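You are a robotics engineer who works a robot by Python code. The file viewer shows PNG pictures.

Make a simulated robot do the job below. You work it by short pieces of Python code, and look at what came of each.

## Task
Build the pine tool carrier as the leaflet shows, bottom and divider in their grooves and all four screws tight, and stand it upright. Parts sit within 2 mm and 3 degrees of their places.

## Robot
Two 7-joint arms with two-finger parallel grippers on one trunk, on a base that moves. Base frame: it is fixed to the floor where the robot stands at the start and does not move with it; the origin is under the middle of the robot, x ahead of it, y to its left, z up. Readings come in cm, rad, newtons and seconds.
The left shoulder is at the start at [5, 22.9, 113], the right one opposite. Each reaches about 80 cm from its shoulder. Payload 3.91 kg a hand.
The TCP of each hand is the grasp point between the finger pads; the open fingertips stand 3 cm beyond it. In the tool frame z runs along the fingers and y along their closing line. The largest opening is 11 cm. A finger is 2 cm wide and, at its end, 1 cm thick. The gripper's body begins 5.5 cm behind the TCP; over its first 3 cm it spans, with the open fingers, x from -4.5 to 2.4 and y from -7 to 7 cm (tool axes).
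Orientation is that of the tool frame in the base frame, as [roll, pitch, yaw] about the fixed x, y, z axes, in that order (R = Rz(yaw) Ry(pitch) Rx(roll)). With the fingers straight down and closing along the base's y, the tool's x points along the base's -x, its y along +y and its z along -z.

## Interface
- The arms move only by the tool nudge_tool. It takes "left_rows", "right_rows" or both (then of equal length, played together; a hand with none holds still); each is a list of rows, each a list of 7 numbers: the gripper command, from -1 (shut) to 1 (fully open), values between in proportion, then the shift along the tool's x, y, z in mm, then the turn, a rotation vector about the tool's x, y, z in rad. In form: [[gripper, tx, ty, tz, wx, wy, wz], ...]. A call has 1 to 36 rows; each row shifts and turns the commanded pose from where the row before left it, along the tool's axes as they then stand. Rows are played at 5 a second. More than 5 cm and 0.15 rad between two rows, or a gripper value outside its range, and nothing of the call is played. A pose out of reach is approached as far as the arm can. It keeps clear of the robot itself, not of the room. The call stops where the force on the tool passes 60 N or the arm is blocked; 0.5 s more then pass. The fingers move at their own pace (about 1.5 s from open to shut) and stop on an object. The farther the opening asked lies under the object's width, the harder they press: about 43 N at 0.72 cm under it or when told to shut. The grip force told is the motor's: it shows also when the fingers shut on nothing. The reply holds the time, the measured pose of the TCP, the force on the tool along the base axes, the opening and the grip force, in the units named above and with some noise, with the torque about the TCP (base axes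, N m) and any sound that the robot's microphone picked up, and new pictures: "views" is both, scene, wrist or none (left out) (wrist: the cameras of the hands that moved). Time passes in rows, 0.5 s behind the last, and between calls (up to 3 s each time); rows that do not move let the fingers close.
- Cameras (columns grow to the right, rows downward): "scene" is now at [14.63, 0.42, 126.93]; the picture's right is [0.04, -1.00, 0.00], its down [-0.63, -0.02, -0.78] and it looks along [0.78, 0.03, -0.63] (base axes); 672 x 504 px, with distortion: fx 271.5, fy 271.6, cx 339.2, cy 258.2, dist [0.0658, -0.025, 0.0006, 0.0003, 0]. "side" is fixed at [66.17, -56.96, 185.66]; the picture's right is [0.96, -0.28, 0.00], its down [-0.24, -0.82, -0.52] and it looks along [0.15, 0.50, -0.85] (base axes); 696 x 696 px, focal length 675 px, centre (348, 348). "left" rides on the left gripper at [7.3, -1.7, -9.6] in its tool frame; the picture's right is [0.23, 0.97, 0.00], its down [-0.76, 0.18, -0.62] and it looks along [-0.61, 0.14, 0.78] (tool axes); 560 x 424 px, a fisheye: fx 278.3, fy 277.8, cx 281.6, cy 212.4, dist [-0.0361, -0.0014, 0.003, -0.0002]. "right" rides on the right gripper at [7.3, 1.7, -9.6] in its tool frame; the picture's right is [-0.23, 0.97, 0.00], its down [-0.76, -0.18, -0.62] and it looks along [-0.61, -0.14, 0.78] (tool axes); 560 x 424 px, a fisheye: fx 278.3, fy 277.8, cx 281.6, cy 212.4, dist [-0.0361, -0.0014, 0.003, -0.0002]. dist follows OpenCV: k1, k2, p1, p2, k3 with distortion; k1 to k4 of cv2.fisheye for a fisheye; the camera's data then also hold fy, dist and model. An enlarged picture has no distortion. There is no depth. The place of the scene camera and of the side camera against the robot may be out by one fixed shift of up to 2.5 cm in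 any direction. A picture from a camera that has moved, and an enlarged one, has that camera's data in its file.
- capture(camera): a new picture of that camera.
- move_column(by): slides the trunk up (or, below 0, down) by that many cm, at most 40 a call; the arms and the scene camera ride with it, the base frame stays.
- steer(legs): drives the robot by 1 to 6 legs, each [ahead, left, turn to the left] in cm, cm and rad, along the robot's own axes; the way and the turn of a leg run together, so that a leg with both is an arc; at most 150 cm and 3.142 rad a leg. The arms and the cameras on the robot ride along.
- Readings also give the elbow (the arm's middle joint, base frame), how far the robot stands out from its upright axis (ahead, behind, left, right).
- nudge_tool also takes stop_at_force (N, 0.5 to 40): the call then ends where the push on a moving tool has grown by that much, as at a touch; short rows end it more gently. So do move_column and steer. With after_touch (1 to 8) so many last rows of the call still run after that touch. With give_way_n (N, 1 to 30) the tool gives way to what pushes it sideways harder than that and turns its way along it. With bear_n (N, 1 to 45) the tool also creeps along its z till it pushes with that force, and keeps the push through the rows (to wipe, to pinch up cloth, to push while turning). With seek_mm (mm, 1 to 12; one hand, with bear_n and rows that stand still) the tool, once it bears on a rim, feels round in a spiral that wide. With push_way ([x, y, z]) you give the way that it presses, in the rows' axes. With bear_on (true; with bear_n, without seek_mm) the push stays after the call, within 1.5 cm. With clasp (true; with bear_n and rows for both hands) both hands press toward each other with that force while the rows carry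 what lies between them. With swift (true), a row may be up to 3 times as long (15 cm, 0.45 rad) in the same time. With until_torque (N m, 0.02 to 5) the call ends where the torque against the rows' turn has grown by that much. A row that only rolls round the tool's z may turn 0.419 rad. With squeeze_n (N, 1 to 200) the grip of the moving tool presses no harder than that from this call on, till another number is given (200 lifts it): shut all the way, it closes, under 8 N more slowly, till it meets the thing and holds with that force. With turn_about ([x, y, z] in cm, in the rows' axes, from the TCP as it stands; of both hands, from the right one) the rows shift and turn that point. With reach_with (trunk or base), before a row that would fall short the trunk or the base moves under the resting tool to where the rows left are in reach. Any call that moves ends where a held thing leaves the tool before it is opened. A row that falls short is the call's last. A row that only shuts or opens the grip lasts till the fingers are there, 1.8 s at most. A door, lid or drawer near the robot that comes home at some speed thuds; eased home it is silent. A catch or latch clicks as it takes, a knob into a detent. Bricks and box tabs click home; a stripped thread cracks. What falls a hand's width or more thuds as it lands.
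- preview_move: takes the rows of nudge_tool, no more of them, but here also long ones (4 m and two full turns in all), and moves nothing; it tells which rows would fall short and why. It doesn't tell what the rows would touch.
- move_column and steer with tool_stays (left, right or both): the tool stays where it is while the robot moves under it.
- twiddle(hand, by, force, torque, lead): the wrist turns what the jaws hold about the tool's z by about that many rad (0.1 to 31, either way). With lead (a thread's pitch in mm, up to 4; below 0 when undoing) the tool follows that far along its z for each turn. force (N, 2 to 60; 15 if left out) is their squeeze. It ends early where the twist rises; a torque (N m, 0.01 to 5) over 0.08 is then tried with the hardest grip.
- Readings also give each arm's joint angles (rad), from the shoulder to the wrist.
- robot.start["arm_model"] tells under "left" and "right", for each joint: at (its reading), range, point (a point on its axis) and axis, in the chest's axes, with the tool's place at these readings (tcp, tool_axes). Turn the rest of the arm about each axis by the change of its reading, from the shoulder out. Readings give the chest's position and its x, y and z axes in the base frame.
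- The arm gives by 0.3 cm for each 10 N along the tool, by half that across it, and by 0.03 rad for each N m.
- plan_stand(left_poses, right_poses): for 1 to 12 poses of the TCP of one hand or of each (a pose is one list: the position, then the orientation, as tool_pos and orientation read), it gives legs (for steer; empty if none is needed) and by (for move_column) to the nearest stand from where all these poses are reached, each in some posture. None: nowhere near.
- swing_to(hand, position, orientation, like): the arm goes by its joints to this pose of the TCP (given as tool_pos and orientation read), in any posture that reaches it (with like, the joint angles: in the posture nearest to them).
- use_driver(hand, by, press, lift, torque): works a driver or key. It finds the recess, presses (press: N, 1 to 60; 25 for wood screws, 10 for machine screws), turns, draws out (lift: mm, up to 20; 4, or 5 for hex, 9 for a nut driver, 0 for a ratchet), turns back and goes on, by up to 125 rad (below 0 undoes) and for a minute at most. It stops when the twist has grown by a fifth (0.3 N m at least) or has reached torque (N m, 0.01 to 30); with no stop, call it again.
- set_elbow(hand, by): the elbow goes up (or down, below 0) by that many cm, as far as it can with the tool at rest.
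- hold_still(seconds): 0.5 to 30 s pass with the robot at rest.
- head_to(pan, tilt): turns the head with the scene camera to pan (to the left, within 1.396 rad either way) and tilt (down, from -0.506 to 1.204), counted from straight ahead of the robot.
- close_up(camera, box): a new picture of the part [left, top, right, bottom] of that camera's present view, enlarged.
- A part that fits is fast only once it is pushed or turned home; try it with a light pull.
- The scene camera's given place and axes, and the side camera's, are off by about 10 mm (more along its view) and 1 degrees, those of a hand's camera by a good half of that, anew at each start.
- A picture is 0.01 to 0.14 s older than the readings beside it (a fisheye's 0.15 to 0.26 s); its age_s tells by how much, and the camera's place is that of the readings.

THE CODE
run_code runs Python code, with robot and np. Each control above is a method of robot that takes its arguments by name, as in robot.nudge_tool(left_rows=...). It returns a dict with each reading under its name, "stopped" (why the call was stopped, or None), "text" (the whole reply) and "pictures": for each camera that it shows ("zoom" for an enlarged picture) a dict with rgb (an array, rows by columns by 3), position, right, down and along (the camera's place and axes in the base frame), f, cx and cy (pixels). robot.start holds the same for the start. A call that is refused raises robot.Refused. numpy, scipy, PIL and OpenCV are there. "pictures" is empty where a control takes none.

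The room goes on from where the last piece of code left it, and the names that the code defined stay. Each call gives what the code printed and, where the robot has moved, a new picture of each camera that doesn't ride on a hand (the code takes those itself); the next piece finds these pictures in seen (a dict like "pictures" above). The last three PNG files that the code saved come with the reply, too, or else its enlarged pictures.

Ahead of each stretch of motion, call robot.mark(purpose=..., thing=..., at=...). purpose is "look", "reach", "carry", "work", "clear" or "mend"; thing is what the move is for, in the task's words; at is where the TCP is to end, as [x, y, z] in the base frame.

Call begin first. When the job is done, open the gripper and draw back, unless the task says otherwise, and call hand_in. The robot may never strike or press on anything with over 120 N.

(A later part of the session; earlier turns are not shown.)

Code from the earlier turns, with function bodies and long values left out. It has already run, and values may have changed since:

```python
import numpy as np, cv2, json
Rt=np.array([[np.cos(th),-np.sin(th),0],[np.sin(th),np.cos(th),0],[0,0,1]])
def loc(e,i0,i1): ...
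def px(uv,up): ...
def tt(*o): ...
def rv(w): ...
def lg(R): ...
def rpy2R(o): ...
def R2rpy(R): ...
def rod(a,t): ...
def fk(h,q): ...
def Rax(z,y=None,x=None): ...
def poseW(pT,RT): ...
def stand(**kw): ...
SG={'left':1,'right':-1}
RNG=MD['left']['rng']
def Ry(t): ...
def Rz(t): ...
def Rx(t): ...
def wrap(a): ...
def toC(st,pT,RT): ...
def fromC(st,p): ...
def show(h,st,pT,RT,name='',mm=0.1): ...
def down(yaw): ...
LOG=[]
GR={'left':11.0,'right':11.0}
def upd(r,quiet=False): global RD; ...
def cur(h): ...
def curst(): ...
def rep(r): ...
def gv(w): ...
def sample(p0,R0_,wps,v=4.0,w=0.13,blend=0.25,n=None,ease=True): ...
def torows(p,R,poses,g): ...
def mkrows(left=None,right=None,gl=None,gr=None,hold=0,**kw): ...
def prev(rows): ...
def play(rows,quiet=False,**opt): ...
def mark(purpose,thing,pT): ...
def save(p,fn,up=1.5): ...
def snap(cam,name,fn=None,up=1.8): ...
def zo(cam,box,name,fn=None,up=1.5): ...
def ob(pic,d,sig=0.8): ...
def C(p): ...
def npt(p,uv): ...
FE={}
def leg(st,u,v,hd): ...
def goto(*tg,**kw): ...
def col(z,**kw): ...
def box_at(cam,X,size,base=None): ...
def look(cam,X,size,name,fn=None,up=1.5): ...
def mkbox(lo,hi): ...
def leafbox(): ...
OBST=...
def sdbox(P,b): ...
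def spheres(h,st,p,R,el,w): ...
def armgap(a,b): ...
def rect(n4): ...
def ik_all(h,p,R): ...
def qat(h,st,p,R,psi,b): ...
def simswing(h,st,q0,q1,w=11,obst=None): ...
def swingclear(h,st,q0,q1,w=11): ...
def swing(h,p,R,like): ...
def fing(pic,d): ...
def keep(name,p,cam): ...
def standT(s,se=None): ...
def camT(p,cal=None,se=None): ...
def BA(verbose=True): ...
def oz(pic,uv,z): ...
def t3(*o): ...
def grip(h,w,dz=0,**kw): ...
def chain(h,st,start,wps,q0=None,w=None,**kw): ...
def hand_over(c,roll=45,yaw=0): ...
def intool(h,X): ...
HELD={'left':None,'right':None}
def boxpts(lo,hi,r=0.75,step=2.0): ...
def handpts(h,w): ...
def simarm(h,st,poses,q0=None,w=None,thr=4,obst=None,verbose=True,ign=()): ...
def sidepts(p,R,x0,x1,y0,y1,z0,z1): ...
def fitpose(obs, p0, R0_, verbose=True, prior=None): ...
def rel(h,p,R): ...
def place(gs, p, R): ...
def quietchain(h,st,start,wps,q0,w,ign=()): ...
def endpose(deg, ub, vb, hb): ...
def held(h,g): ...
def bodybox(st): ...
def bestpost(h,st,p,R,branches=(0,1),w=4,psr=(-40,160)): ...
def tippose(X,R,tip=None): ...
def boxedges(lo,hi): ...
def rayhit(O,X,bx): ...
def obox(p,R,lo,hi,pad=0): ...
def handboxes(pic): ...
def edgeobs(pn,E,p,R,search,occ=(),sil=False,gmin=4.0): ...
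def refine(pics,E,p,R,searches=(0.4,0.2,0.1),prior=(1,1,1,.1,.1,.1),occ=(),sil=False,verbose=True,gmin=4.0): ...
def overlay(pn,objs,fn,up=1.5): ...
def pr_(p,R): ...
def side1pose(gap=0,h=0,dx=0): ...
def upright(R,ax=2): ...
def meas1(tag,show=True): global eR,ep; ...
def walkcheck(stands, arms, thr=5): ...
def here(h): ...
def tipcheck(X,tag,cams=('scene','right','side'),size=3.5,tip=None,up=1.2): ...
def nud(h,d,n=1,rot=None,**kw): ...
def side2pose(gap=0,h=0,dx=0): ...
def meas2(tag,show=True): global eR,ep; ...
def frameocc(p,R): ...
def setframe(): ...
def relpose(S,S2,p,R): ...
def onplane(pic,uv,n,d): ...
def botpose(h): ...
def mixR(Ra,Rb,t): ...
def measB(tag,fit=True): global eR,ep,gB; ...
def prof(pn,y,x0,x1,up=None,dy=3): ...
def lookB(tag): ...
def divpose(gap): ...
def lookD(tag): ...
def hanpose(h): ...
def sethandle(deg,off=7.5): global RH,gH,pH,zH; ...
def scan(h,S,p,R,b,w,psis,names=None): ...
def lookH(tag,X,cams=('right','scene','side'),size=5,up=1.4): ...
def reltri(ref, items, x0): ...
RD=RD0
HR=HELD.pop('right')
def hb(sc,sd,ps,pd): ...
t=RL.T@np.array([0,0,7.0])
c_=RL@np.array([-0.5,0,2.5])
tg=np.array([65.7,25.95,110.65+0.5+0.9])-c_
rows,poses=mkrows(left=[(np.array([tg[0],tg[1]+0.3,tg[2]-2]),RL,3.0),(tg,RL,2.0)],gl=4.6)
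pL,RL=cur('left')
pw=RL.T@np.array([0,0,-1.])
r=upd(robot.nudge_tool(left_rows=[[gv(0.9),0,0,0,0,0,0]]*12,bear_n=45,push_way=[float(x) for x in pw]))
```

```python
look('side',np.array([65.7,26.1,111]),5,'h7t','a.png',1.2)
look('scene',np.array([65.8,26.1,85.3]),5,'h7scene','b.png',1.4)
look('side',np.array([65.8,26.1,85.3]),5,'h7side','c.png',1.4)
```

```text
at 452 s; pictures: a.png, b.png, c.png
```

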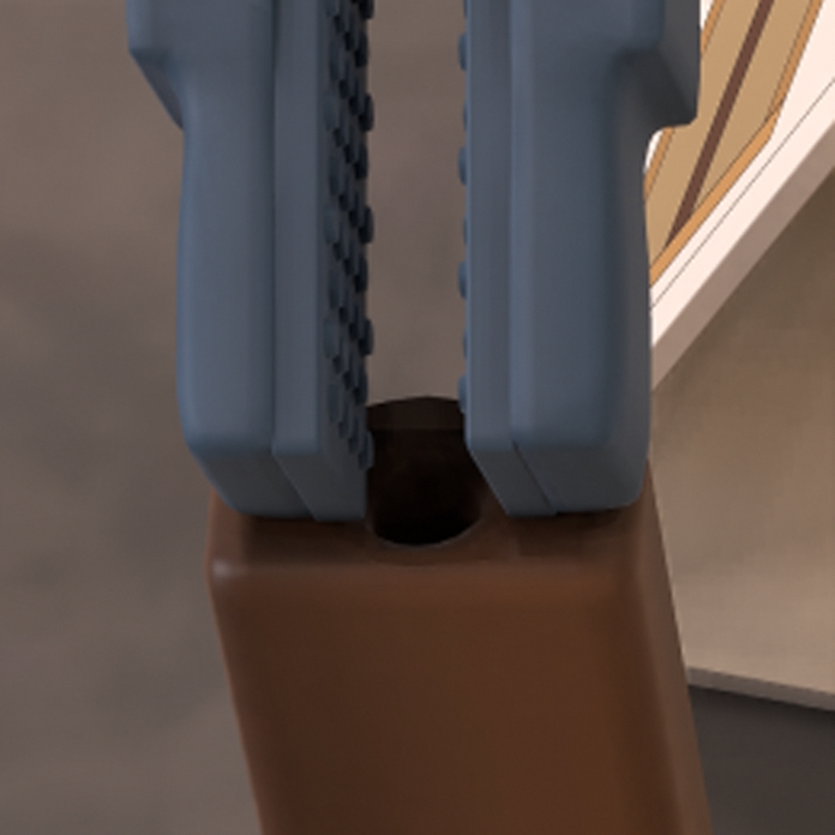

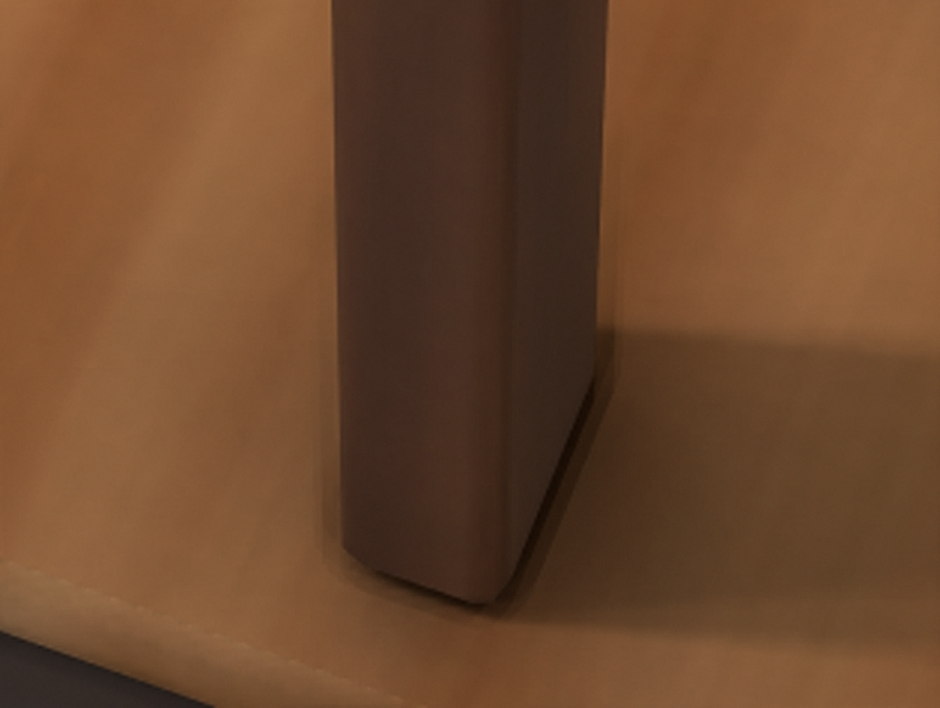

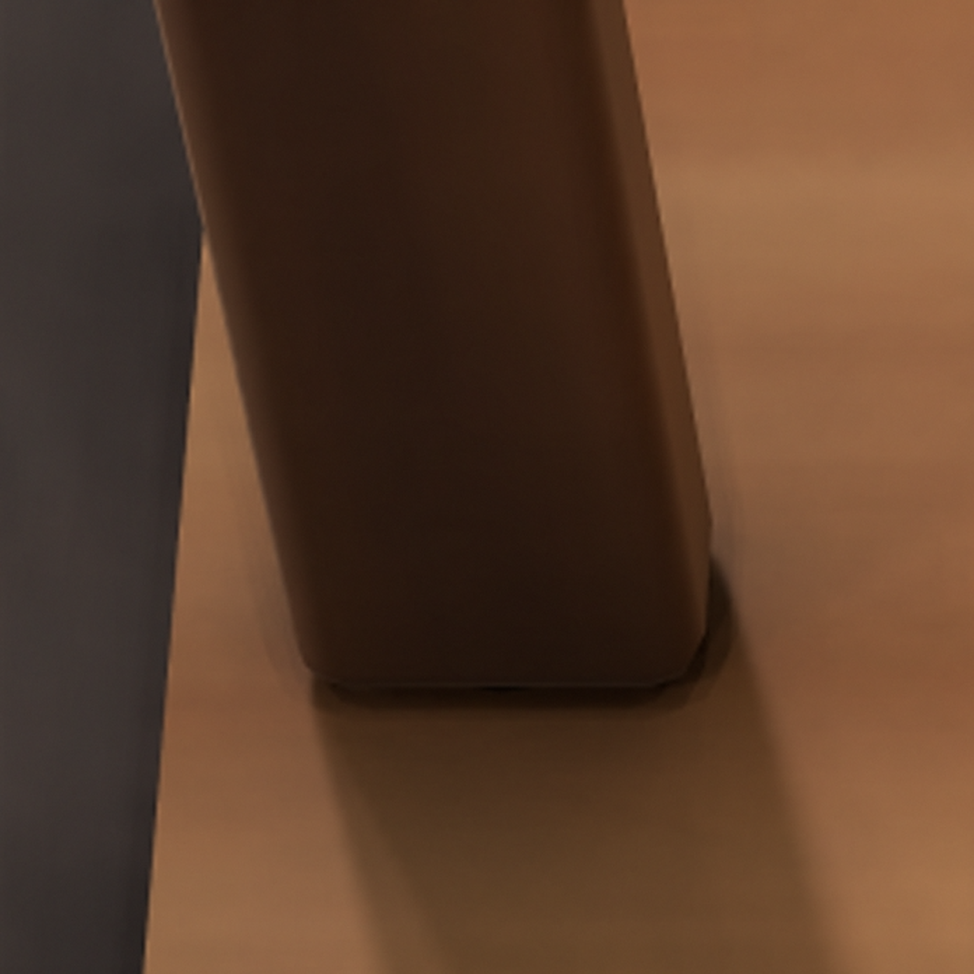

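```python
RD0=RD;RD={}
RD=dict(robot.start)
for i,L_ in enumerate(LOG[:34]):
    RD={**RD,**L_}
    try:
        pr,Rr=cur('right');pl,Rl=cur('left')
        print(i,RD['clock'],np.round(curst(),0),'R',np.round(pr,1),'z',np.round(Rr[:,2],1),'x',np.round(Rr[:,0],2),RD['right_width'],np.round(Rt.T@RD['right_force'],1),RD['right_wrist_torque'],'| L',np.round(pl,1),np.round(Rl[:,2],1),np.round(Rl[:,0],1),RD['left_width'])
    except Exception as e: print(i,e)
RD=RD0
```

```text
0 2.5 [  0.   0.  16. 113.] R [ 45.3 -21.9 106.2] z [-0.  0. -1.] x [-0.96 -0.28 -0.  ] 10.98 [-0.   0.4 -0.1] [0.03, 0.04, -0.01] | L [ 21.7  43.7 108. ] [ 0. -0. -1.] [-1.  -0.3  0. ] 10.99
1 4.0 [  0.  -0.  16. 121.] R [ 45.2 -21.9 113.8] z [-0.  0. -1.] x [-0.96 -0.28  0.  ] 10.98 [ 0.   0.  -0.1] [-0.01, 0.0, 0.0] | L [ 21.6  43.8 115.8] [-0. -0. -1.] [-1.  -0.3  0. ] 10.99
2 6.0 [ 21.   8.  -0. 121.] R [ 58.1 -25.9 114. ] z [ 0. -0. -1.] x [-1.    0.01 -0.  ] 10.98 [ 0.6  0.2 -0.5] [0.03, 0.02, 0.0] | L [ 54.2  43.8 115.8] [-0. -0. -1.] [-1.  0.  0.] 10.99
3 11.7 [ 21.   8.  -0. 121.] R [ 62.  -8. 120.] z [-0. -0. -1.] x [-0.17  0.98 -0.  ] 10.98 [ 1.2 -0.7  0. ] [-0.02, -0.03, 0.0] | L [ 54.2  43.8 115.8] [ 0. -0. -1.] [-1.  0. -0.] 10.99
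4 15.3 [ 21.   8.  -0. 121.] R [75.5  6.4 91.9] z [-0. -0. -1.] x [-0.17  0.98 -0.  ] 10.52 [-0.1 -0.1 -0.9] [0.02, -0.03, -0.02] | L [76.8 29.2 94. ] [-0.  0. -1.] [-0.  1.  0.] 8.01
5 18.5 [ 21.   8.  -0. 121.] R [75.3  6.3 86.5] z [ 0.  0. -1.] x [-0.17  0.99 -0.  ] 10.53 [1.  0.5 1.7] [-0.02, -0.09, -0.02] | L [76.8 29.2 94.1] [-0.  0. -1.] [-0.  1.  0.] 8.01
6 22.3 [ 21.   8.  -0. 121.] R [77.6  9.5 84.9] z [-0.  0. -1.] x [-0.17  0.99  0.  ] 10.98 [-0.1  0.2  0.4] [0.01, 0.02, 0.0] | L [76.8 29.2 94. ] [-0.  0. -1.] [-0.  1.  0.] 8.01
7 23.6 [ 21.   8.  -0. 121.] R [77.6  9.4 85.3] z [-0.  0. -1.] x [-0.17  0.99  0.  ] 7.48 [ 0.3  0.1 -0.8] [0.03, 0.02, 0.04] | L [76.8 29.1 94. ] [-0.  0. -1.] [-0.  1.  0.] 8.01
8 27.5 [ 21.   8.  -0. 121.] R [ 66.2 -12.9 117.9] z [-0.  0. -1.] x [ 0.57  0.82 -0.  ] 7.48 [-0.2 -0.6 -1.6] [0.06, -0.09, -0.01] | L [76.5 29.3 87.6] [-0.  0. -1.] [-0.  1.  0.] 8.01
9 28.4 [ 21.   8.  -0. 121.] R [ 66.  -12.9 118. ] z [ 0.  0. -1.] x [0.57 0.82 0.  ] 7.48 [-0.   0.4 -0.8] [0.03, -0.06, -0.01] | L [76.7 29.4 86.6] [-0. -0. -1.] [-0.  1. -0.] 8.0
10 30.4 [ 21.   8.  -0. 121.] R [ 66.3 -12.9 118. ] z [ 0.  0. -1.] x [0.57 0.82 0.  ] 7.48 [-0.7  0.1 -1.4] [0.05, -0.04, -0.01] | L [75.3 22.2 86.5] [-0. -0. -1.] [-0.4  0.9 -0. ] 8.0
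11 33.8 [ 21.   8.  -0. 121.] R [ 66.2 -13.  118. ] z [ 0.  0. -1.] x [0.57 0.82 0.  ] 7.48 [ 0.   1.7 -1.1] [0.07, -0.07, 0.01] | L [73.8  3.3 86.6] [ 0. -0. -1.] [-1. -0. -0.] 7.95
12 37.2 [ 21.   8.  -0. 121.] R [ 66.2 -13.  118. ] z [-0.  0. -1.] x [0.57 0.82 0.  ] 7.48 [ 0.4  0.2 -1.1] [0.04, -0.07, -0.02] | L [50.7  3.3 86.5] [ 0. -0. -1.] [-1. -0. -0.] 7.99
13 40.4 [ 21.   8.  -0. 121.] R [ 66.    5.  111.9] z [ 0.   0.7 -0.7] x [ 1. -0.  0.] 7.48 [-0.1  0.6 -1.4] [-0.05, -0.08, -0.02] | L [ 58.6  14.2 116.2] [-0.  -0.7 -0.7] [-1.  0.  0.] 4.5
14 42.1 [ 21.   8.  -0. 121.] R [ 66.    5.  111.9] z [-0.   0.7 -0.7] x [ 1.  0. -0.] 7.48 [-0.8 -0.5 -0.3] [-0.02, -0.08, 0.0] | L [ 58.4   7.3 110.5] [-0.  -0.7 -0.7] [-1. -0.  0.] 4.5
15 43.1 [ 21.   8.  -0. 121.] R [ 66.    5.  111.9] z [-0.   0.7 -0.7] x [1. 0. 0.] 7.48 [ 0.   1.7 -1.9] [0.28, -0.11, 0.03] | L [ 58.6   7.3 110.6] [-0.  -0.7 -0.7] [-1. -0.  0.] 1.46
16 43.9 [ 21.   8.  -0. 121.] R [ 66.    4.9 111.9] z [-0.   0.7 -0.7] x [1. 0. 0.] 10.5 [ 1.  -0.2  0.1] [0.0, -0.01, 0.0] | L [ 58.4   7.4 110.5] [-0.  -0.7 -0.7] [-1. -0.  0.] 1.46
17 47.6 [ 21.   8.  -0. 121.] R [ 56.  -21.  119.3] z [-0. -0. -1.] x [ 0.64  0.76 -0.  ] 10.5 [-0.2 -1.5  0.4] [0.0, 0.0, 0.02] | L [74.3 22.7 87.6] [ 0. -0. -1.] [-1. -0. -0.] 1.46
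18 50.0 [ 21.   8.  -0. 121.] R [ 56.  -21.  119.3] z [-0. -0. -1.] x [ 0.65  0.76 -0.  ] 10.5 [0.4 0.5 0.1] [0.01, 0.0, -0.03] | L [74.3 22.7 86.5] [-0. -0. -1.] [-1. -0.  0.] 1.46
19 50.7 [ 21.   8.  -0. 121.] R [ 56.  -21.  119.3] z [-0. -0. -1.] x [ 0.65  0.76 -0.  ] 10.5 [-0.3 -0.1  0.7] [0.03, 0.04, -0.02] | L [74.3 22.7 86.5] [-0. -0. -1.] [-1. -0.  0.] 4.48
20 53.8 [ 21.   8.  -0. 121.] R [ 56.  -21.  119.3] z [-0.  0. -1.] x [ 0.65  0.76 -0.  ] 10.5 [ 0.3  0.2 -0.5] [0.02, 0.02, 0.01] | L [ 51.   29.7 107.7] [ 0.  0. -1.] [-1.   0.2 -0. ] 4.48
21 63.6 [ 26.  31.  46. 121.] R [ 71.5  35.9 119.3] z [-0. -0. -1.] x [-0.1   0.99 -0.  ] 10.5 [-0.2 -0.4  0.2] [-0.01, 0.02, 0.01] | L [ 31.6  67.5 107.8] [ 0.  0. -1.] [-0.8 -0.6 -0. ] 4.48
22 66.8 [ 26.  31.  46. 121.] R [98.  36.9 89.1] z [-0.  0. -1.] x [-0.01  1.    0.01] 10.97 [ 0.6 -0.7  0.4] [0.01, -0.04, -0.01] | L [ 31.6  67.5 107.8] [ 0.  0. -1.] [-0.8 -0.6 -0. ] 4.48
23 69.0 [ 26.  31.  46. 121.] R [98.1 36.7 85.2] z [ 0. -0. -1.] x [ 0.  1. -0.] 10.97 [-0.2  0.2 -0.3] [0.02, 0.03, 0.01] | L [ 31.6  67.5 107.8] [ 0.  0. -1.] [-0.8 -0.6 -0. ] 4.48
24 70.3 [ 26.  31.  46. 121.] R [98.2 36.7 85.2] z [ 0. -0. -1.] x [ 0.    1.   -0.01] 7.43 [ 0.4  0.2 -0.2] [0.01, -0.02, 0.0] | L [ 31.6  67.5 107.8] [ 0.  0. -1.] [-0.8 -0.6 -0. ] 4.48
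25 73.4 [ 26.  31.  46. 121.] R [ 82.   26.  118.9] z [ 0.  0. -1.] x [0.08 1.   0.01] 7.43 [-0.2 -0.4 -1.7] [-0.09, 0.03, 0.01] | L [ 31.6  67.5 107.8] [ 0.  0. -1.] [-0.8 -0.6 -0. ] 4.48
26 78.4 [ -4. -16.  11. 121.] R [ 39.4 -51.5 118.8] z [ 0.  0. -1.] x [0.63 0.78 0.  ] 7.43 [-0.2 -0.1 -1. ] [-0.01, 0.08, 0.0] | L [ 20.8  11.  107.8] [ 0.  0. -1.] [-1. -0. -0.] 4.48
27 83.2 [ -4. -16.  11. 121.] R [ 39.4 -51.5 118.8] z [ 0.  0. -1.] x [0.63 0.78 0.  ] 7.43 [ 0.9  0.1 -0.9] [-0.05, 0.1, 0.0] | L [36.   4.9 82.9] [ 1.  -0.1 -0. ] [0.1 1.  0. ] 4.48
28 86.3 [ -4. -16.  11. 121.] R [ 39.4 -51.5 118.8] z [ 0.  0. -1.] x [0.63 0.78 0.  ] 7.43 [-0.4 -0.1 -1.4] [-0.06, 0.06, 0.0] | L [42.   4.5 83. ] [ 1.  -0.1 -0. ] [ 0.1  1.  -0. ] 4.48
29 87.3 [ -4. -16.  11. 121.] R [ 39.4 -51.5 118.8] z [ 0.  0. -1.] x [0.63 0.78 0.  ] 7.43 [-0.3 -0.3 -1.9] [-0.04, 0.06, 0.0] | L [42.2  4.5 82.9] [ 1.  -0.1 -0. ] [0.1 1.  0. ] 1.49
30 91.8 [ -4. -17.  11. 121.] R [ 39.4 -51.5 118.8] z [ 0.  0. -1.] x [0.63 0.78 0.  ] 7.43 [-0.4 -0.8 -0.1] [-0.02, 0.03, 0.0] | L [ 54.2   3.7 100.5] [-0. -0. -1.] [-0.  1. -0.] 1.49
31 93.5 [ -4. -17.  11. 121.] R [ 39.3 -51.6 118.8] z [ 0.  0. -1.] x [0.63 0.78 0.  ] 7.43 [-0.7 -0.  -2. ] [-0.09, 0.07, -0.02] | L [54.2  3.7 99.6] [ 0. -0. -1.] [0. 1. 0.] 1.49
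32 95.2 [ -4. -17.  11. 121.] R [ 39.4 -51.5 118.8] z [ 0.  0. -1.] x [0.63 0.78 0.  ] 7.43 [ 0.4  0.1 -1. ] [-0.04, 0.08, 0.02] | L [54.2  3.7 99.6] [ 0.  0. -1.] [0. 1. 0.] 4.46
33 99.6 [ -4. -17.  11. 121.] R [ 36.9 -12.2 113.4] z [-0.1  0.7 -0.7] x [0.98 0.2  0.  ] 7.43 [-0.2  0.4 -1.1] [-0.05, 0.07, 0.0] | L [ 38.5  -2.6 117.9] [ 0.1 -0.7 -0.7] [-1.  -0.2  0. ] 4.46
at 452 s; pictures: none, as the robot has not moved
```

```python
for i in (9,10,11,12):
    L_=LOG[i];print(i,L_['left_force'],L_.get('left_mean force'),L_['left_wrist_torque'],L_['stopped'])
zo('side',[380,405,540,540],'e2a','a.png',1.2)
print(FE.keys())
```

```text
9 [-0.9, 1.8, 21.7] None [0.18, 0.32, 0.0] None
10 [0.0, 2.4, 10.5] None [0.19, -0.48, 0.08] None
11 [0.0, 0.6, 11.8] None [0.16, 0.06, -0.08] None
12 [3.1, -1.5, 10.8] None [0.09, -0.03, -0.04] None
dict_keys(['b_fl', 'b_fr', 'b_nl', 'b_nr', 'd_fl', 'd_fr', 'd_nl', 'd_nr', 'e1_bf', 'e1_bn', 'e1_d', 'e1_hf', 'e1_hn', 'e1_tf', 'e1_tn', 'e2_br', 'e2_d', 'e2_hl', 'e2_hr', 'e2_tr', 'k_fl', 'k_nr', 'r_top', 'sc1', 'sc2', 'y_top', 'e2_bl', 'e2_tl', 'k_fr', 'k_nl', 'k_yel', 's1_bl', 's1_br', 's1_tl', 's1_tr', 's2_bl', 's2_br', 's2_tl', 's2_tr', 'sc3', 'sc4', 'L:L3zfr', 'L:L3znl', 'L:L3znr', 'R:R2zfl', 'R:R2zfr', 'R:R2znl', 'R:R2znr', 'R:R3zfl', 'R:R3zfr', 'R:R3znl', 'R:R3znr', 'R:scr0', 'R:scr1', 'R:scr2', 'R:scr3', 'ea_bl', 'ea_d', 'ea_hl', 'ea_tl', 'ea_tl0', 'ea_tr', 'ea_tr0', 'yp_bl', 'yp_br', 'yp_tl', 'yp_tr'])
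at 452 s; pictures: a.png
```

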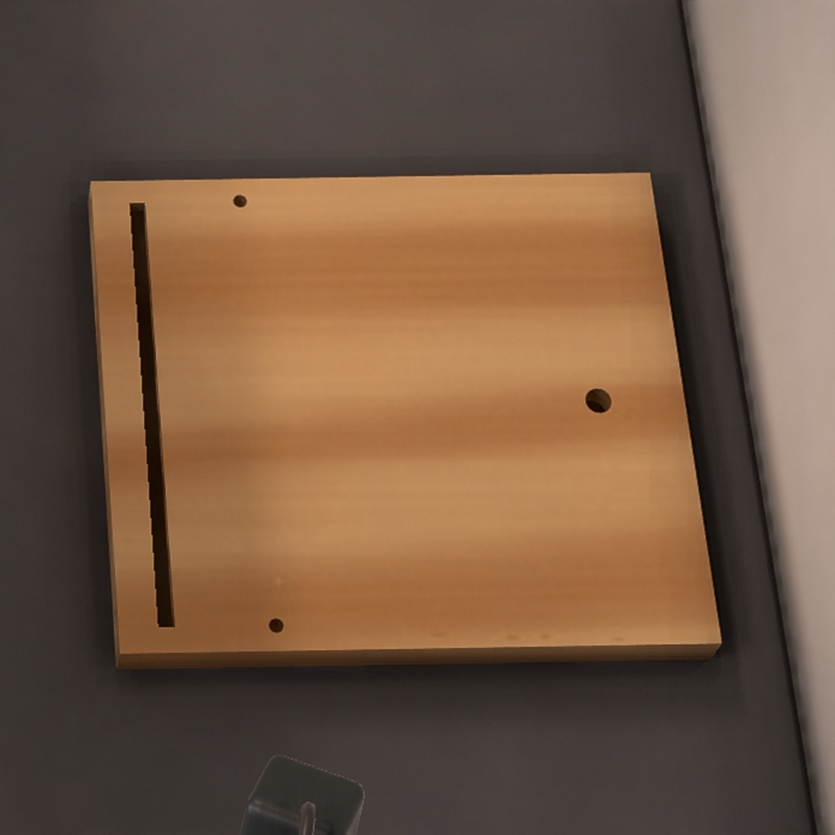

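```python
OBST['handle']=mkbox([64.1,24.9,83.5],[67.4,27.1,110.5])
HELD['right']=HR
st=curst();pR,RR=cur('right');pL,RL=cur('left')
HT=np.array([65.68,25.95,110.45])
print(RNG)
for yaw in (135,150,165,180):
    print(yaw,bestpost('right',st,HT+[0,0,5.4],down(yaw)))
    wps=[(pR+[0,0,4],RR,2.5),(np.array([84,-12,106.]),down(90+(yaw-90)*0.25)),(np.array([70,12,119.]),down(90+(yaw-90)*0.8)),(HT+[0,-1,7.5],down(yaw)),(HT+[0,0,5.4],down(yaw),2.0)]
    o,e,q=chain('right',st,(pR,RR),wps)
```

```text
[[-1.15  2.97]
 [-0.4   2.57]
 [-2.57  2.57]
 [ 0.03  2.51]
 [-2.86  2.86]
 [-2.01  2.01]
 [-3.    3.  ]]
135 (0.47, 130, 1, array([ 1.96,  0.07, -1.8 ,  1.38, -1.15,  1.47, -0.85]), 15.6)
right n 21 end q [ 1.71  0.09 -1.46  1.38 -1.45  1.71 -0.78] el [ 64.  -4. 130.] psi 107 min margin 0.23 maxstep 0.13 {('table', 'held'): (2.4, 0), ('rack', 'finger'): (-0.3, 0), ('rack', 'held'): (-2.1, 0), ('handle', 'held'): (0.5, 20), ('handle', 'finger'): (2.3, 20)}
150 (0.47, 130, 1, array([ 1.96,  0.07, -1.8 ,  1.38, -1.15,  1.47, -1.11]), 15.6)
right n 21 end q [ 1.71  0.09 -1.46  1.38 -1.45  1.71 -1.04] el [ 64.  -4. 130.] psi 107 min margin 0.23 maxstep 0.13 {('table', 'held'): (2.4, 0), ('rack', 'finger'): (-0.3, 0), ('rack', 'held'): (-2.1, 0), ('handle', 'held'): (0.5, 20), ('handle', 'finger'): (2.3, 20)}
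165 (0.47, 130, 1, array([ 1.96,  0.07, -1.8 ,  1.38, -1.15,  1.47, -1.37]), 15.6)
right n 21 end q [ 1.71  0.09 -1.46  1.38 -1.45  1.71 -1.3 ] el [ 64.  -4. 130.] psi 107 min margin 0.23 maxstep 0.13 {('table', 'held'): (2.4, 0), ('rack', 'finger'): (-0.3, 0), ('rack', 'held'): (-2.1, 0), ('handle', 'held'): (0.5, 20), ('handle', 'finger'): (2.3, 20)}
180 (0.47, 130, 1, array([ 1.96,  0.07, -1.8 ,  1.38, -1.15,  1.47, -1.63]), 15.6)
right n 21 end q [ 1.71  0.09 -1.46  1.38 -1.45  1.71 -1.57] el [ 64.  -4. 130.] psi 107 min margin 0.23 maxstep 0.13 {('table', 'held'): (2.4, 0), ('rack', 'finger'): (-0.3, 0), ('rack', 'held'): (-2.1, 0), ('handle', 'held'): (0.5, 20), ('handle', 'finger'): (2.3, 20)}
at 452 s; pictures: none, as the robot has not moved
```

```python
def armfit(h,st,p,R,branches=(0,1),psr=(-40,170),obst=None,step=10):
    r=ik_all(h,*toC(st,p,R))
    if r is None: return (-9,)
    q,m,el=r;best=(-9,);t=np.linspace(0,1,7)[:,None]
    wr=p-19*R[:,2];sh=fromC(st,[5,22.9*SG[h],0]);bb=bodybox(st)
    for i in range(psr[0]+180,psr[1]+180,step):
        mb=max((m[i,b],b) for b in branches)
        if mb[0]<best[0]: continue
        e=fromC(st,el[i]);F=e+(wr-e)*t;Up=sh+(e-sh)*t;P=np.vstack([F,Up])
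        oc=min((sdbox(P,bx)-6).min() for bx in (obst or OBST).values());sc=(sdbox(F,bb)-5.5).min()
        s=min(mb[0],oc/12,sc/15)
        if s>best[0]: best=(round(float(s),2),i-180,mb[1],round(float(oc),1))
    return best
def hipu(st): return fromC(st,np.array([[x,y,0] for x in(-13,0,13) for y in(-22,0,22)]))[:,0].max()
print(hipu((26,31,46,121)),hipu((23.4,9.5,15.4,121)))
OB2={k:v for k,v in OBST.items() if k not in('yel','end2')}
OB2['top']=mkbox([63.2,18.5,110.5],[80.6,33.5,112])
tk={'sc4':(np.array([94.76,-21,104.]),down(100)),'s1':(np.array([75.93,19.26,133.2]),down(120)),'s2':(np.array([75.95,32.72,133.2]),down(120))}
res=[]
for u in (22,25,28):
  for v in range(4,30,4):
    for hd in (10,20,30,40,50,60):
      for z in (122,125,128):
        st=(u,v,hd,z)
        if hipu(st)>50: continue
        sc=[]
        for k,(p,R) in tk.items():
            a=armfit('right',st,p,R,branches=(1,),psr=(40,180),obst=OB2,step=15);sc.append(a)
            if a[0]<0: break
        if len(sc)==3 and sc[-1][0]>0: res.append((min(a[0] for a in sc),st,round(hipu(st),1),sc))
res.sort(key=lambda x:-x[0])
for r_ in res[:15]: print(r_)
```

```text
50.856034423417285 41.77547483975322
(0.36, (28, 20, 20, 128), np.float64(47.7), [(0.6, 85, 1, 8.2), (0.4, 130, 1, 24.0), (0.36, 145, 1, 24.0)])
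(0.34, (28, 16, 20, 128), np.float64(47.7), [(0.6, 85, 1, 8.2), (0.35, 130, 1, 23.3), (0.34, 160, 1, 23.3)])
(0.32, (25, 16, 30, 128), np.float64(47.3), [(0.62, 85, 1, 8.2), (0.32, 115, 1, 23.5), (0.33, 145, 1, 23.5)])
(0.31, (25, 12, 30, 128), np.float64(47.3), [(0.63, 85, 1, 8.2), (0.32, 130, 1, 23.1), (0.31, 145, 1, 23.1)])
(0.31, (28, 20, 20, 125), np.float64(47.7), [(0.55, 85, 1, 8.2), (0.32, 130, 1, 21.4), (0.31, 160, 1, 21.4)])
(0.3, (28, 24, 20, 128), np.float64(47.7), [(0.48, 85, 1, 8.2), (0.3, 115, 1, 25.1), (0.41, 145, 1, 24.7)])
(0.28, (25, 8, 40, 128), np.float64(49.1), [(0.53, 70, 1, 8.2), (0.33, 115, 1, 22.0), (0.28, 130, 1, 22.0)])
(0.28, (25, 16, 20, 128), np.float64(44.7), [(0.49, 70, 1, 8.2), (0.35, 130, 1, 24.7), (0.28, 160, 1, 24.7)])
(0.28, (28, 16, 20, 125), np.float64(47.7), [(0.56, 85, 1, 8.2), (0.32, 145, 1, 20.6), (0.28, 160, 1, 20.6)])
(0.27, (22, 16, 30, 128), np.float64(44.3), [(0.39, 40, 1, 8.2), (0.31, 115, 1, 24.9), (0.27, 145, 1, 24.9)])
(0.27, (25, 24, 30, 128), np.float64(47.3), [(0.28, 100, 1, 8.2), (0.27, 100, 1, 24.0), (0.37, 130, 1, 23.6)])
(0.26, (22, 12, 30, 128), np.float64(44.3), [(0.59, 85, 1, 8.2), (0.27, 130, 1, 24.5), (0.26, 145, 1, 24.5)])
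(0.26, (25, 4, 40, 128), np.float64(49.1), [(0.52, 70, 1, 8.2), (0.28, 115, 1, 22.0), (0.26, 145, 1, 22.0)])
(0.26, (25, 8, 40, 125), np.float64(49.1), [(0.49, 70, 1, 8.2), (0.26, 115, 1, 19.2), (0.26, 145, 1, 19.2)])
(0.26, (25, 16, 40, 128), np.float64(49.1), [(0.55, 70, 1, 8.2), (0.26, 100, 1, 23.2), (0.3, 130, 1, 23.2)])
at 452 s; pictures: none, as the robot has not moved
```

```python
OB3={k:v for k,v in OBST.items() if k not in('end2',)}
def pitched(az,el,x=None,y=None):
    a=np.radians(az);e=np.radians(el);z=np.array([np.cos(a)*np.cos(e),np.sin(a)*np.cos(e),-np.sin(e)])
    return Rax(z,x=[0,0,1.]) if y is None else Rax(z,y=y)
opts={'Rpinch':[('right',np.array([36,2.5,82.75]),Rax([1,0,0],x=[0,1,0])),('right',np.array([42,2.5,82.75]),Rax([1,0,0],x=[0,1,0])),('right',np.array([63.5,29.8,113]),Rax([1,0,0],x=[0,-1,0])),('left',np.array([65,27.5,114.5]),pitched(-45,55))],
'Lpinch':[('left',np.array([36,10,82.75]),Rax([1,0,0],x=[0,-1,0])),('left',np.array([42,10,82.75]),Rax([1,0,0],x=[0,-1,0])),('left',np.array([63.5,22.3,113]),Rax([1,0,0],x=[0,1,0])),('right',np.array([65,24.5,114.5]),pitched(50,50))]}
for nm,tk in opts.items():
  res=[]
  for u in (-10,-6,-2,2,6):
    for v in range(-16,50,6):
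      for hd in (-30,-15,0,15,30):
        for z in (115,121,126):
          st=(u,v,hd,z);sc=[]
          for h,p,R in tk:
            a=armfit(h,st,p,R,obst=OB3,step=20);sc.append(a)
            if a[0]<0.1: break
          if len(sc)==len(tk) and sc[-1][0]>0: res.append((min(a[0] for a in sc),st,sc))
  res.sort(key=lambda x:-x[0]);print(nm)
  for r_ in res[:8]: print(r_)
```

```text
Rpinch
(0.69, (6, 44, -15, 126), [(0.91, 100, 1, 22.4), (1.0, 80, 1, 16.4), (0.78, 100, 0, 13.9), (0.69, 100, 1, 16.2)])
(0.67, (6, 44, -15, 121), [(0.85, 80, 1, 22.4), (0.95, 80, 1, 16.4), (0.73, 80, 0, 13.9), (0.67, 100, 1, 16.2)])
(0.63, (2, 44, -15, 126), [(0.97, 80, 1, 22.4), (1.04, 80, 1, 16.4), (0.71, 100, 0, 13.9), (0.63, 100, 1, 16.2)])
(0.62, (2, 44, -15, 121), [(0.91, 80, 1, 22.4), (1.03, 80, 1, 16.4), (0.72, 100, 0, 13.9), (0.62, 100, 1, 16.2)])
(0.62, (6, 44, -15, 115), [(0.62, 100, 1, 22.4), (0.72, 40, 1, 16.4), (0.7, 80, 0, 13.9), (0.64, 100, 1, 16.2)])
(0.57, (2, 38, -15, 115), [(0.58, 100, 1, 22.4), (0.71, 60, 1, 16.4), (0.57, 100, 0, 13.9), (0.77, 100, 1, 16.2)])
(0.57, (2, 44, -15, 115), [(0.68, 100, 1, 22.4), (0.8, 100, 1, 16.4), (0.73, 100, 0, 13.9), (0.57, 100, 1, 16.2)])
(0.56, (2, 38, -15, 121), [(0.63, 80, 1, 22.4), (0.84, 100, 1, 16.4), (0.56, 100, 0, 13.9), (0.81, 100, 1, 16.2)])
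Lpinch
(0.33, (-2, -4, 30, 115), [(0.33, 100, 1, 22.4), (0.58, 100, 1, 16.4), (0.5, 100, 0, 13.9), (0.59, 100, 1, 16.1)])
(0.33, (-2, -4, 30, 121), [(0.33, 100, 1, 22.4), (0.52, 100, 1, 16.4), (0.49, 100, 0, 13.9), (0.64, 100, 1, 16.1)])
(0.33, (-2, -4, 30, 126), [(0.33, 100, 1, 22.4), (0.44, 100, 1, 16.4), (0.46, 100, 0, 13.9), (0.66, 100, 1, 16.1)])
(0.32, (-6, -4, 30, 121), [(0.56, 100, 1, 22.4), (0.43, 100, 1, 16.4), (0.32, 100, 0, 13.9), (0.42, 120, 1, 16.1)])
(0.31, (-2, -10, 30, 126), [(0.44, 100, 1, 22.4), (0.55, 100, 1, 16.4), (0.54, 100, 0, 13.9), (0.31, 80, 1, 16.1)])
(0.3, (2, -10, 30, 115), [(0.3, 100, 1, 22.4), (0.62, 100, 1, 16.4), (0.72, 100, 0, 13.9), (0.4, 100, 1, 16.1)])
(0.3, (2, -10, 30, 121), [(0.3, 100, 1, 22.4), (0.58, 100, 1, 16.4), (0.71, 100, 0, 13.9), (0.46, 100, 1, 16.1)])
(0.29, (2, -10, 30, 126), [(0.29, 100, 1, 22.4), (0.49, 100, 1, 16.4), (0.68, 100, 0, 13.9), (0.48, 100, 1, 16.1)])
at 452 s; pictures: none, as the robot has not moved
```

```python
st=curst();pR,RR=cur('right');pL,RL=cur('left')
pR=pR.copy()
wps=[(pR+[0,0,4],RR,2.2),(np.array([84,-12,106.]),down(92)),(np.array([70,12,119.]),down(98)),(HT+[0,-1,7.5],down(100)),(HT+[0,0,5.5],down(100),2.0)]
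wl=[(pL+[0,0.5,4.5],RL,2.5),(np.array([47,50,120.]),pitched(-50,48))]
rl,pl_=mkrows(left=wl);rr,pr2=mkrows(right=wps)
n=len(rr['right_rows']);nl=len(rl['left_rows']);print(n,nl)
rl,pl_=mkrows(left=wl,v=2.5);nl=len(rl['left_rows']);print(nl)
lrows=rl['left_rows']+[[rl['left_rows'][-1][0],0,0,0,0,0,0]]*(n-nl);lp=pl_['left']+[pl_['left'][-1]]*(n-nl)
a=simarm('right',st,pr2['right']);b=simarm('left',st,lp);print(armgap(a,b))
rows={'left_rows':lrows,'right_rows':rr['right_rows']};prev(rows)
if armgap(a,b)[0]>5:
    mark('carry','dowel',HT+[0,0,5.5]);r=play(rows)
```

```text
21 12
16
right n 21 end q [ 1.74  0.09 -1.49  1.38 -1.43  1.69 -0.17] el [ 64.  -4. 131.] psi 109 min margin 0.24 maxstep 0.13 {('table', 'held'): (2.3, 0), ('rack', 'finger'): (-0.4, 0), ('rack', 'held'): (-2.1, 0), ('handle', 'held'): (0.7, 20), ('handle', 'finger'): (2.5, 20)}
left n 21 end q [ 1.72  1.76 -1.4   2.14  2.21 -1.3   2.41] el [ 10.  62. 125.] psi 58 min margin 0.37 maxstep 0.29 {('side2', 'body'): (2.3, 0), ('handle', 'finger'): (0.6, 0)}
(20.7, 'cam', 'finger')
preview: every row is in reach
t 456.0 stopped: None | stand [ 23.4   9.4  15.4 125.7]
 L p[ 47.26  49.52 118.96] z[0.42, -0.473, -0.775] x[0.486, -0.604, 0.632] w0.87 g0.2 F[0.45 0.96 0.6 ] M[-0.01  0.01  0.02]
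    q[ 1.55  1.76 -1.26  2.18  2.17 -1.26  2.42] el[ 10.  62. 126.]
 R p[ 65.92  26.14 115.57] z[-0.005, -0.008, -1.0] x[-0.176, 0.984, -0.007] w0.62 g42.5 F[ 0.25  0.59 -0.7 ] M[-0.01 -0.   -0.01]
    q[ 1.78  0.07 -1.56  1.35 -1.37  1.65 -0.19] el[ 64.  -3. 132.]
  > left joints allow a turn about the tool's z of: [5.411, -0.524]
  > right joints allow a turn about the tool's z of: [3.665, -2.793]
at 456 s; pictures: scene, side
```

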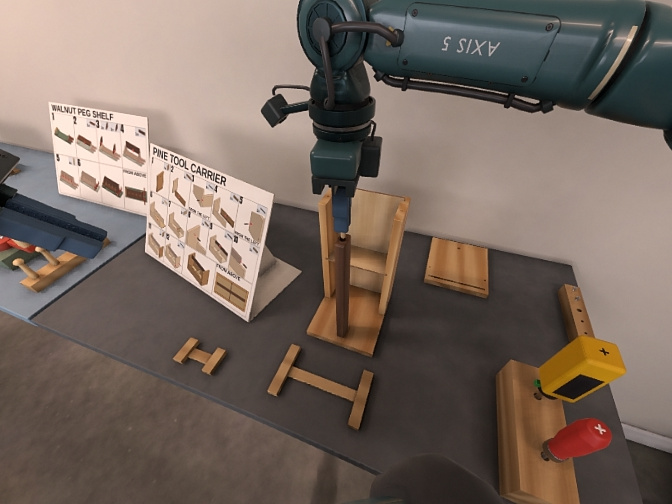

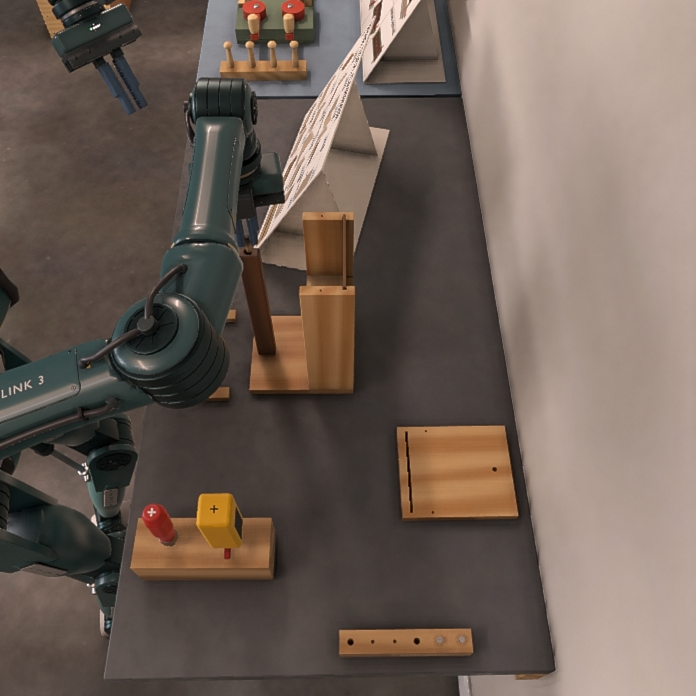

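```python
lookH('d3',HT+[0,0,0.6],cams=('right','scene','side'),size=3.5,up=1.3)
```

```text
at 456 s; pictures: a.png, b.png, c.png
```

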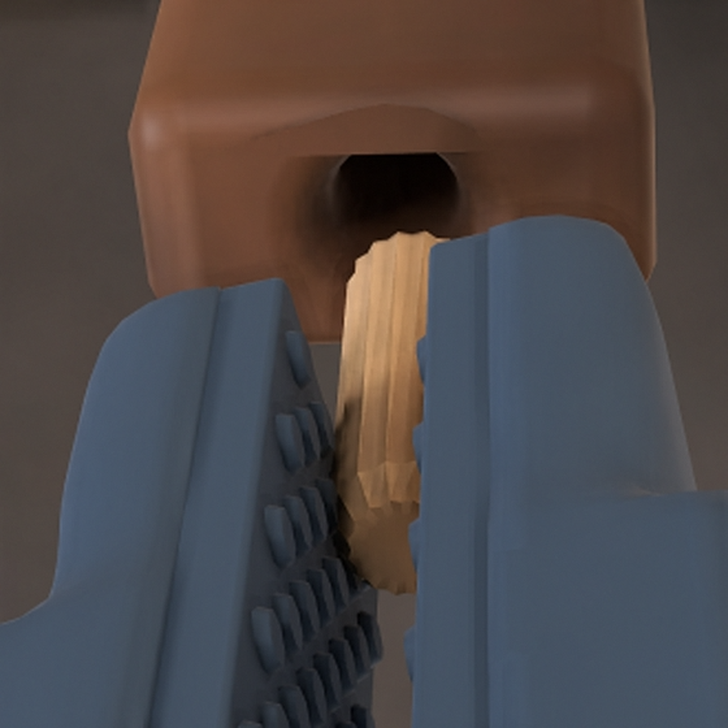

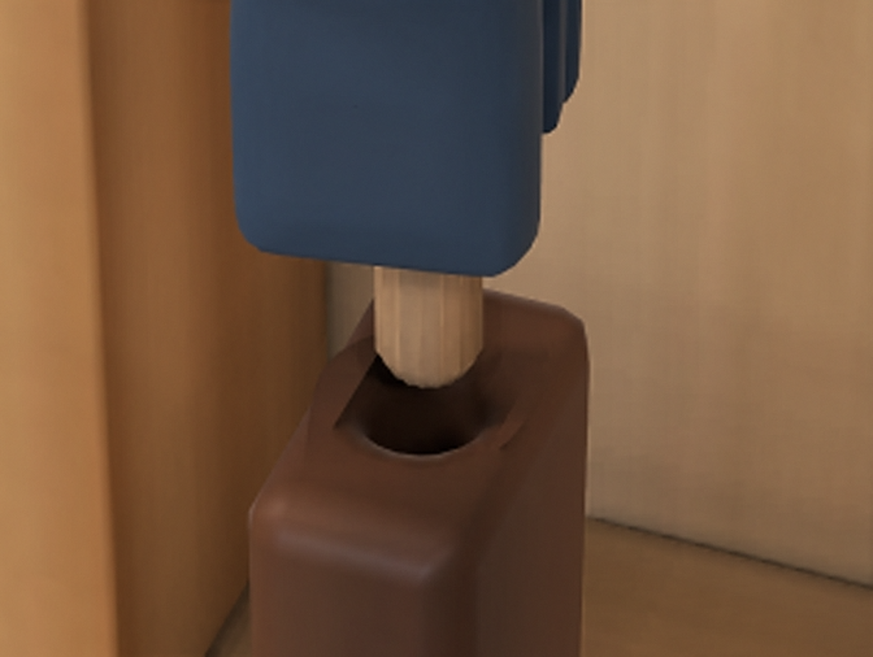

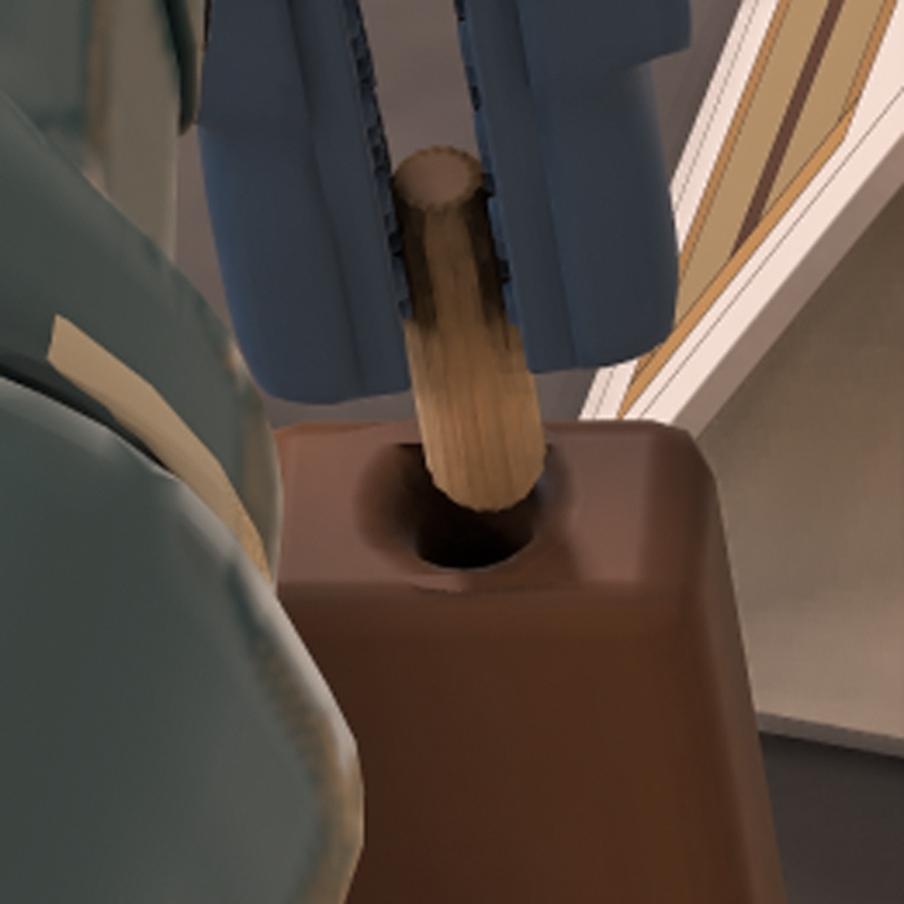

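```python
x=reltri(HT,[('d3scene',(422,405),(429,361),(0,0,0)),('d3side',(466,500),(488,478),(0,0,0)),('d3right',(392,205),(405,285),(0,0,0.25))],[0,0,0.3])
x2=reltri(HT,[('d3scene',(422,405),(429,361),(0,0,0)),('d3side',(466,500),(488,478),(0,0,0))],[0,0,0.3])
print(t3(('d3scene',(422,405)),('d3side',(466,500)),('d3right',(392,205))))
print('dowel top',t3(('d3side',(440,178)),('d3right',(398,550))), 'tip',t3(('d3side',(488,478)),('d3scene',(429,361))))
```

```text
offset [ 0.12 -0.12  0.4 ] res px [ 13.7  -3.7 -12.4  -2.8   4.9 -10.1]
offset [ 0.18 -0.    0.26] res px [ 1.8  2.3  0.7 -2.6]
(array([ 65.78,  26.3 , 110.09]), [0.24, 0.19, 0.21])
dowel top (array([ 65.9 ,  26.26, 113.48]), [0.06, 0.06]) tip (array([ 65.83,  26.04, 110.66]), [0.03, 0.03])
at 456 s; pictures: none, as the robot has not moved
```

```python
pR,RR=cur('right')
mark('work','dowel',pR+[-0.15,0.04,-1.7])
rows,poses=mkrows(right=[(pR+[-0.15,0.04,-0.1],RR,0.2),(pR+[-0.15,0.04,-2.1],RR,0.3)],ease=False)
print(len(rows['right_rows']))
r=play(rows,stop_at_force=15)
```

```text
8
t 458.4 stopped: stopped in row 8 (right hand): the force on the tool changed by as much as was asked; the commanded pose now lies on the row's line, as far along as the tool got | stand [ 23.4   9.4  15.4 125.7]
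 L p[ 47.23  49.52 118.97] z[0.42, -0.474, -0.774] x[0.485, -0.604, 0.633] w0.87 g0.0 F[ 0.04  0.22 -0.3 ] M[ 0.02 -0.   -0.02]
    q[ 1.55  1.76 -1.26  2.18  2.17 -1.26  2.42] el[ 10.  62. 126.]
 R p[ 65.81  26.1  114.44] z[0.001, 0.001, -1.0] x[-0.176, 0.984, 0.001] w0.62 g43.2 F[ 0.03  0.63 -0.1 ] M[ 0.03 -0.01 -0.01]
    q[ 1.76  0.09 -1.57  1.39 -1.39  1.62 -0.17] el[ 64.  -4. 131.]
  > right joints allow a turn about the tool's z of: [3.665, -2.793]
  > stopped in row 8 (right hand): the force on the tool changed by as much as was asked; the commanded pose now lies on the row's line, as far along as the tool got
at 458 s; pictures: scene, side
```

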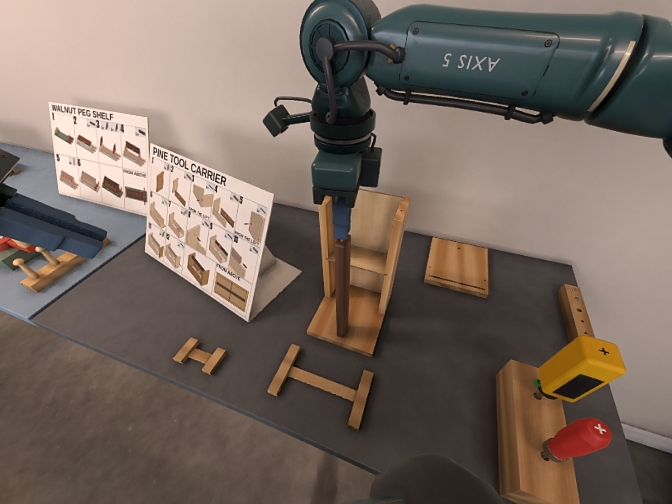

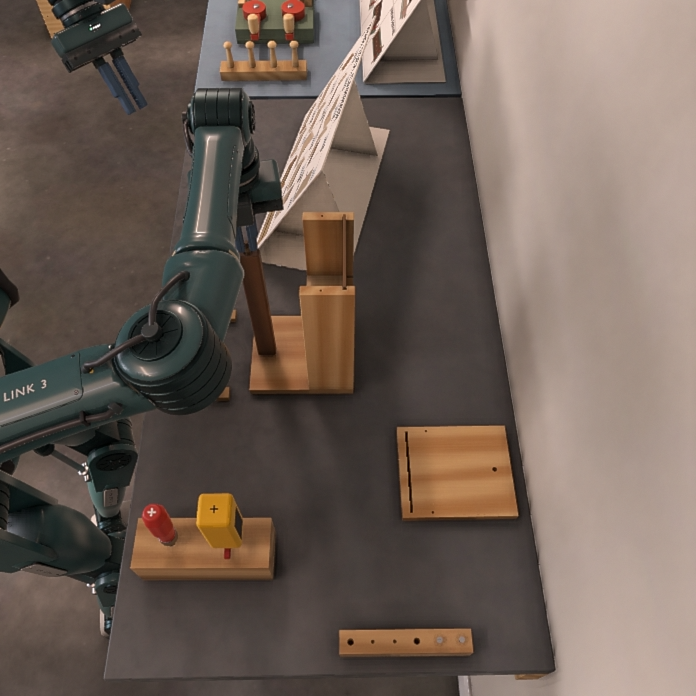

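```python
lookH('d4',HT+[0,0,0.6],cams=('right','scene','side'),size=3.5,up=1.3)
```

```text
at 458 s; pictures: a.png, b.png, c.png
```

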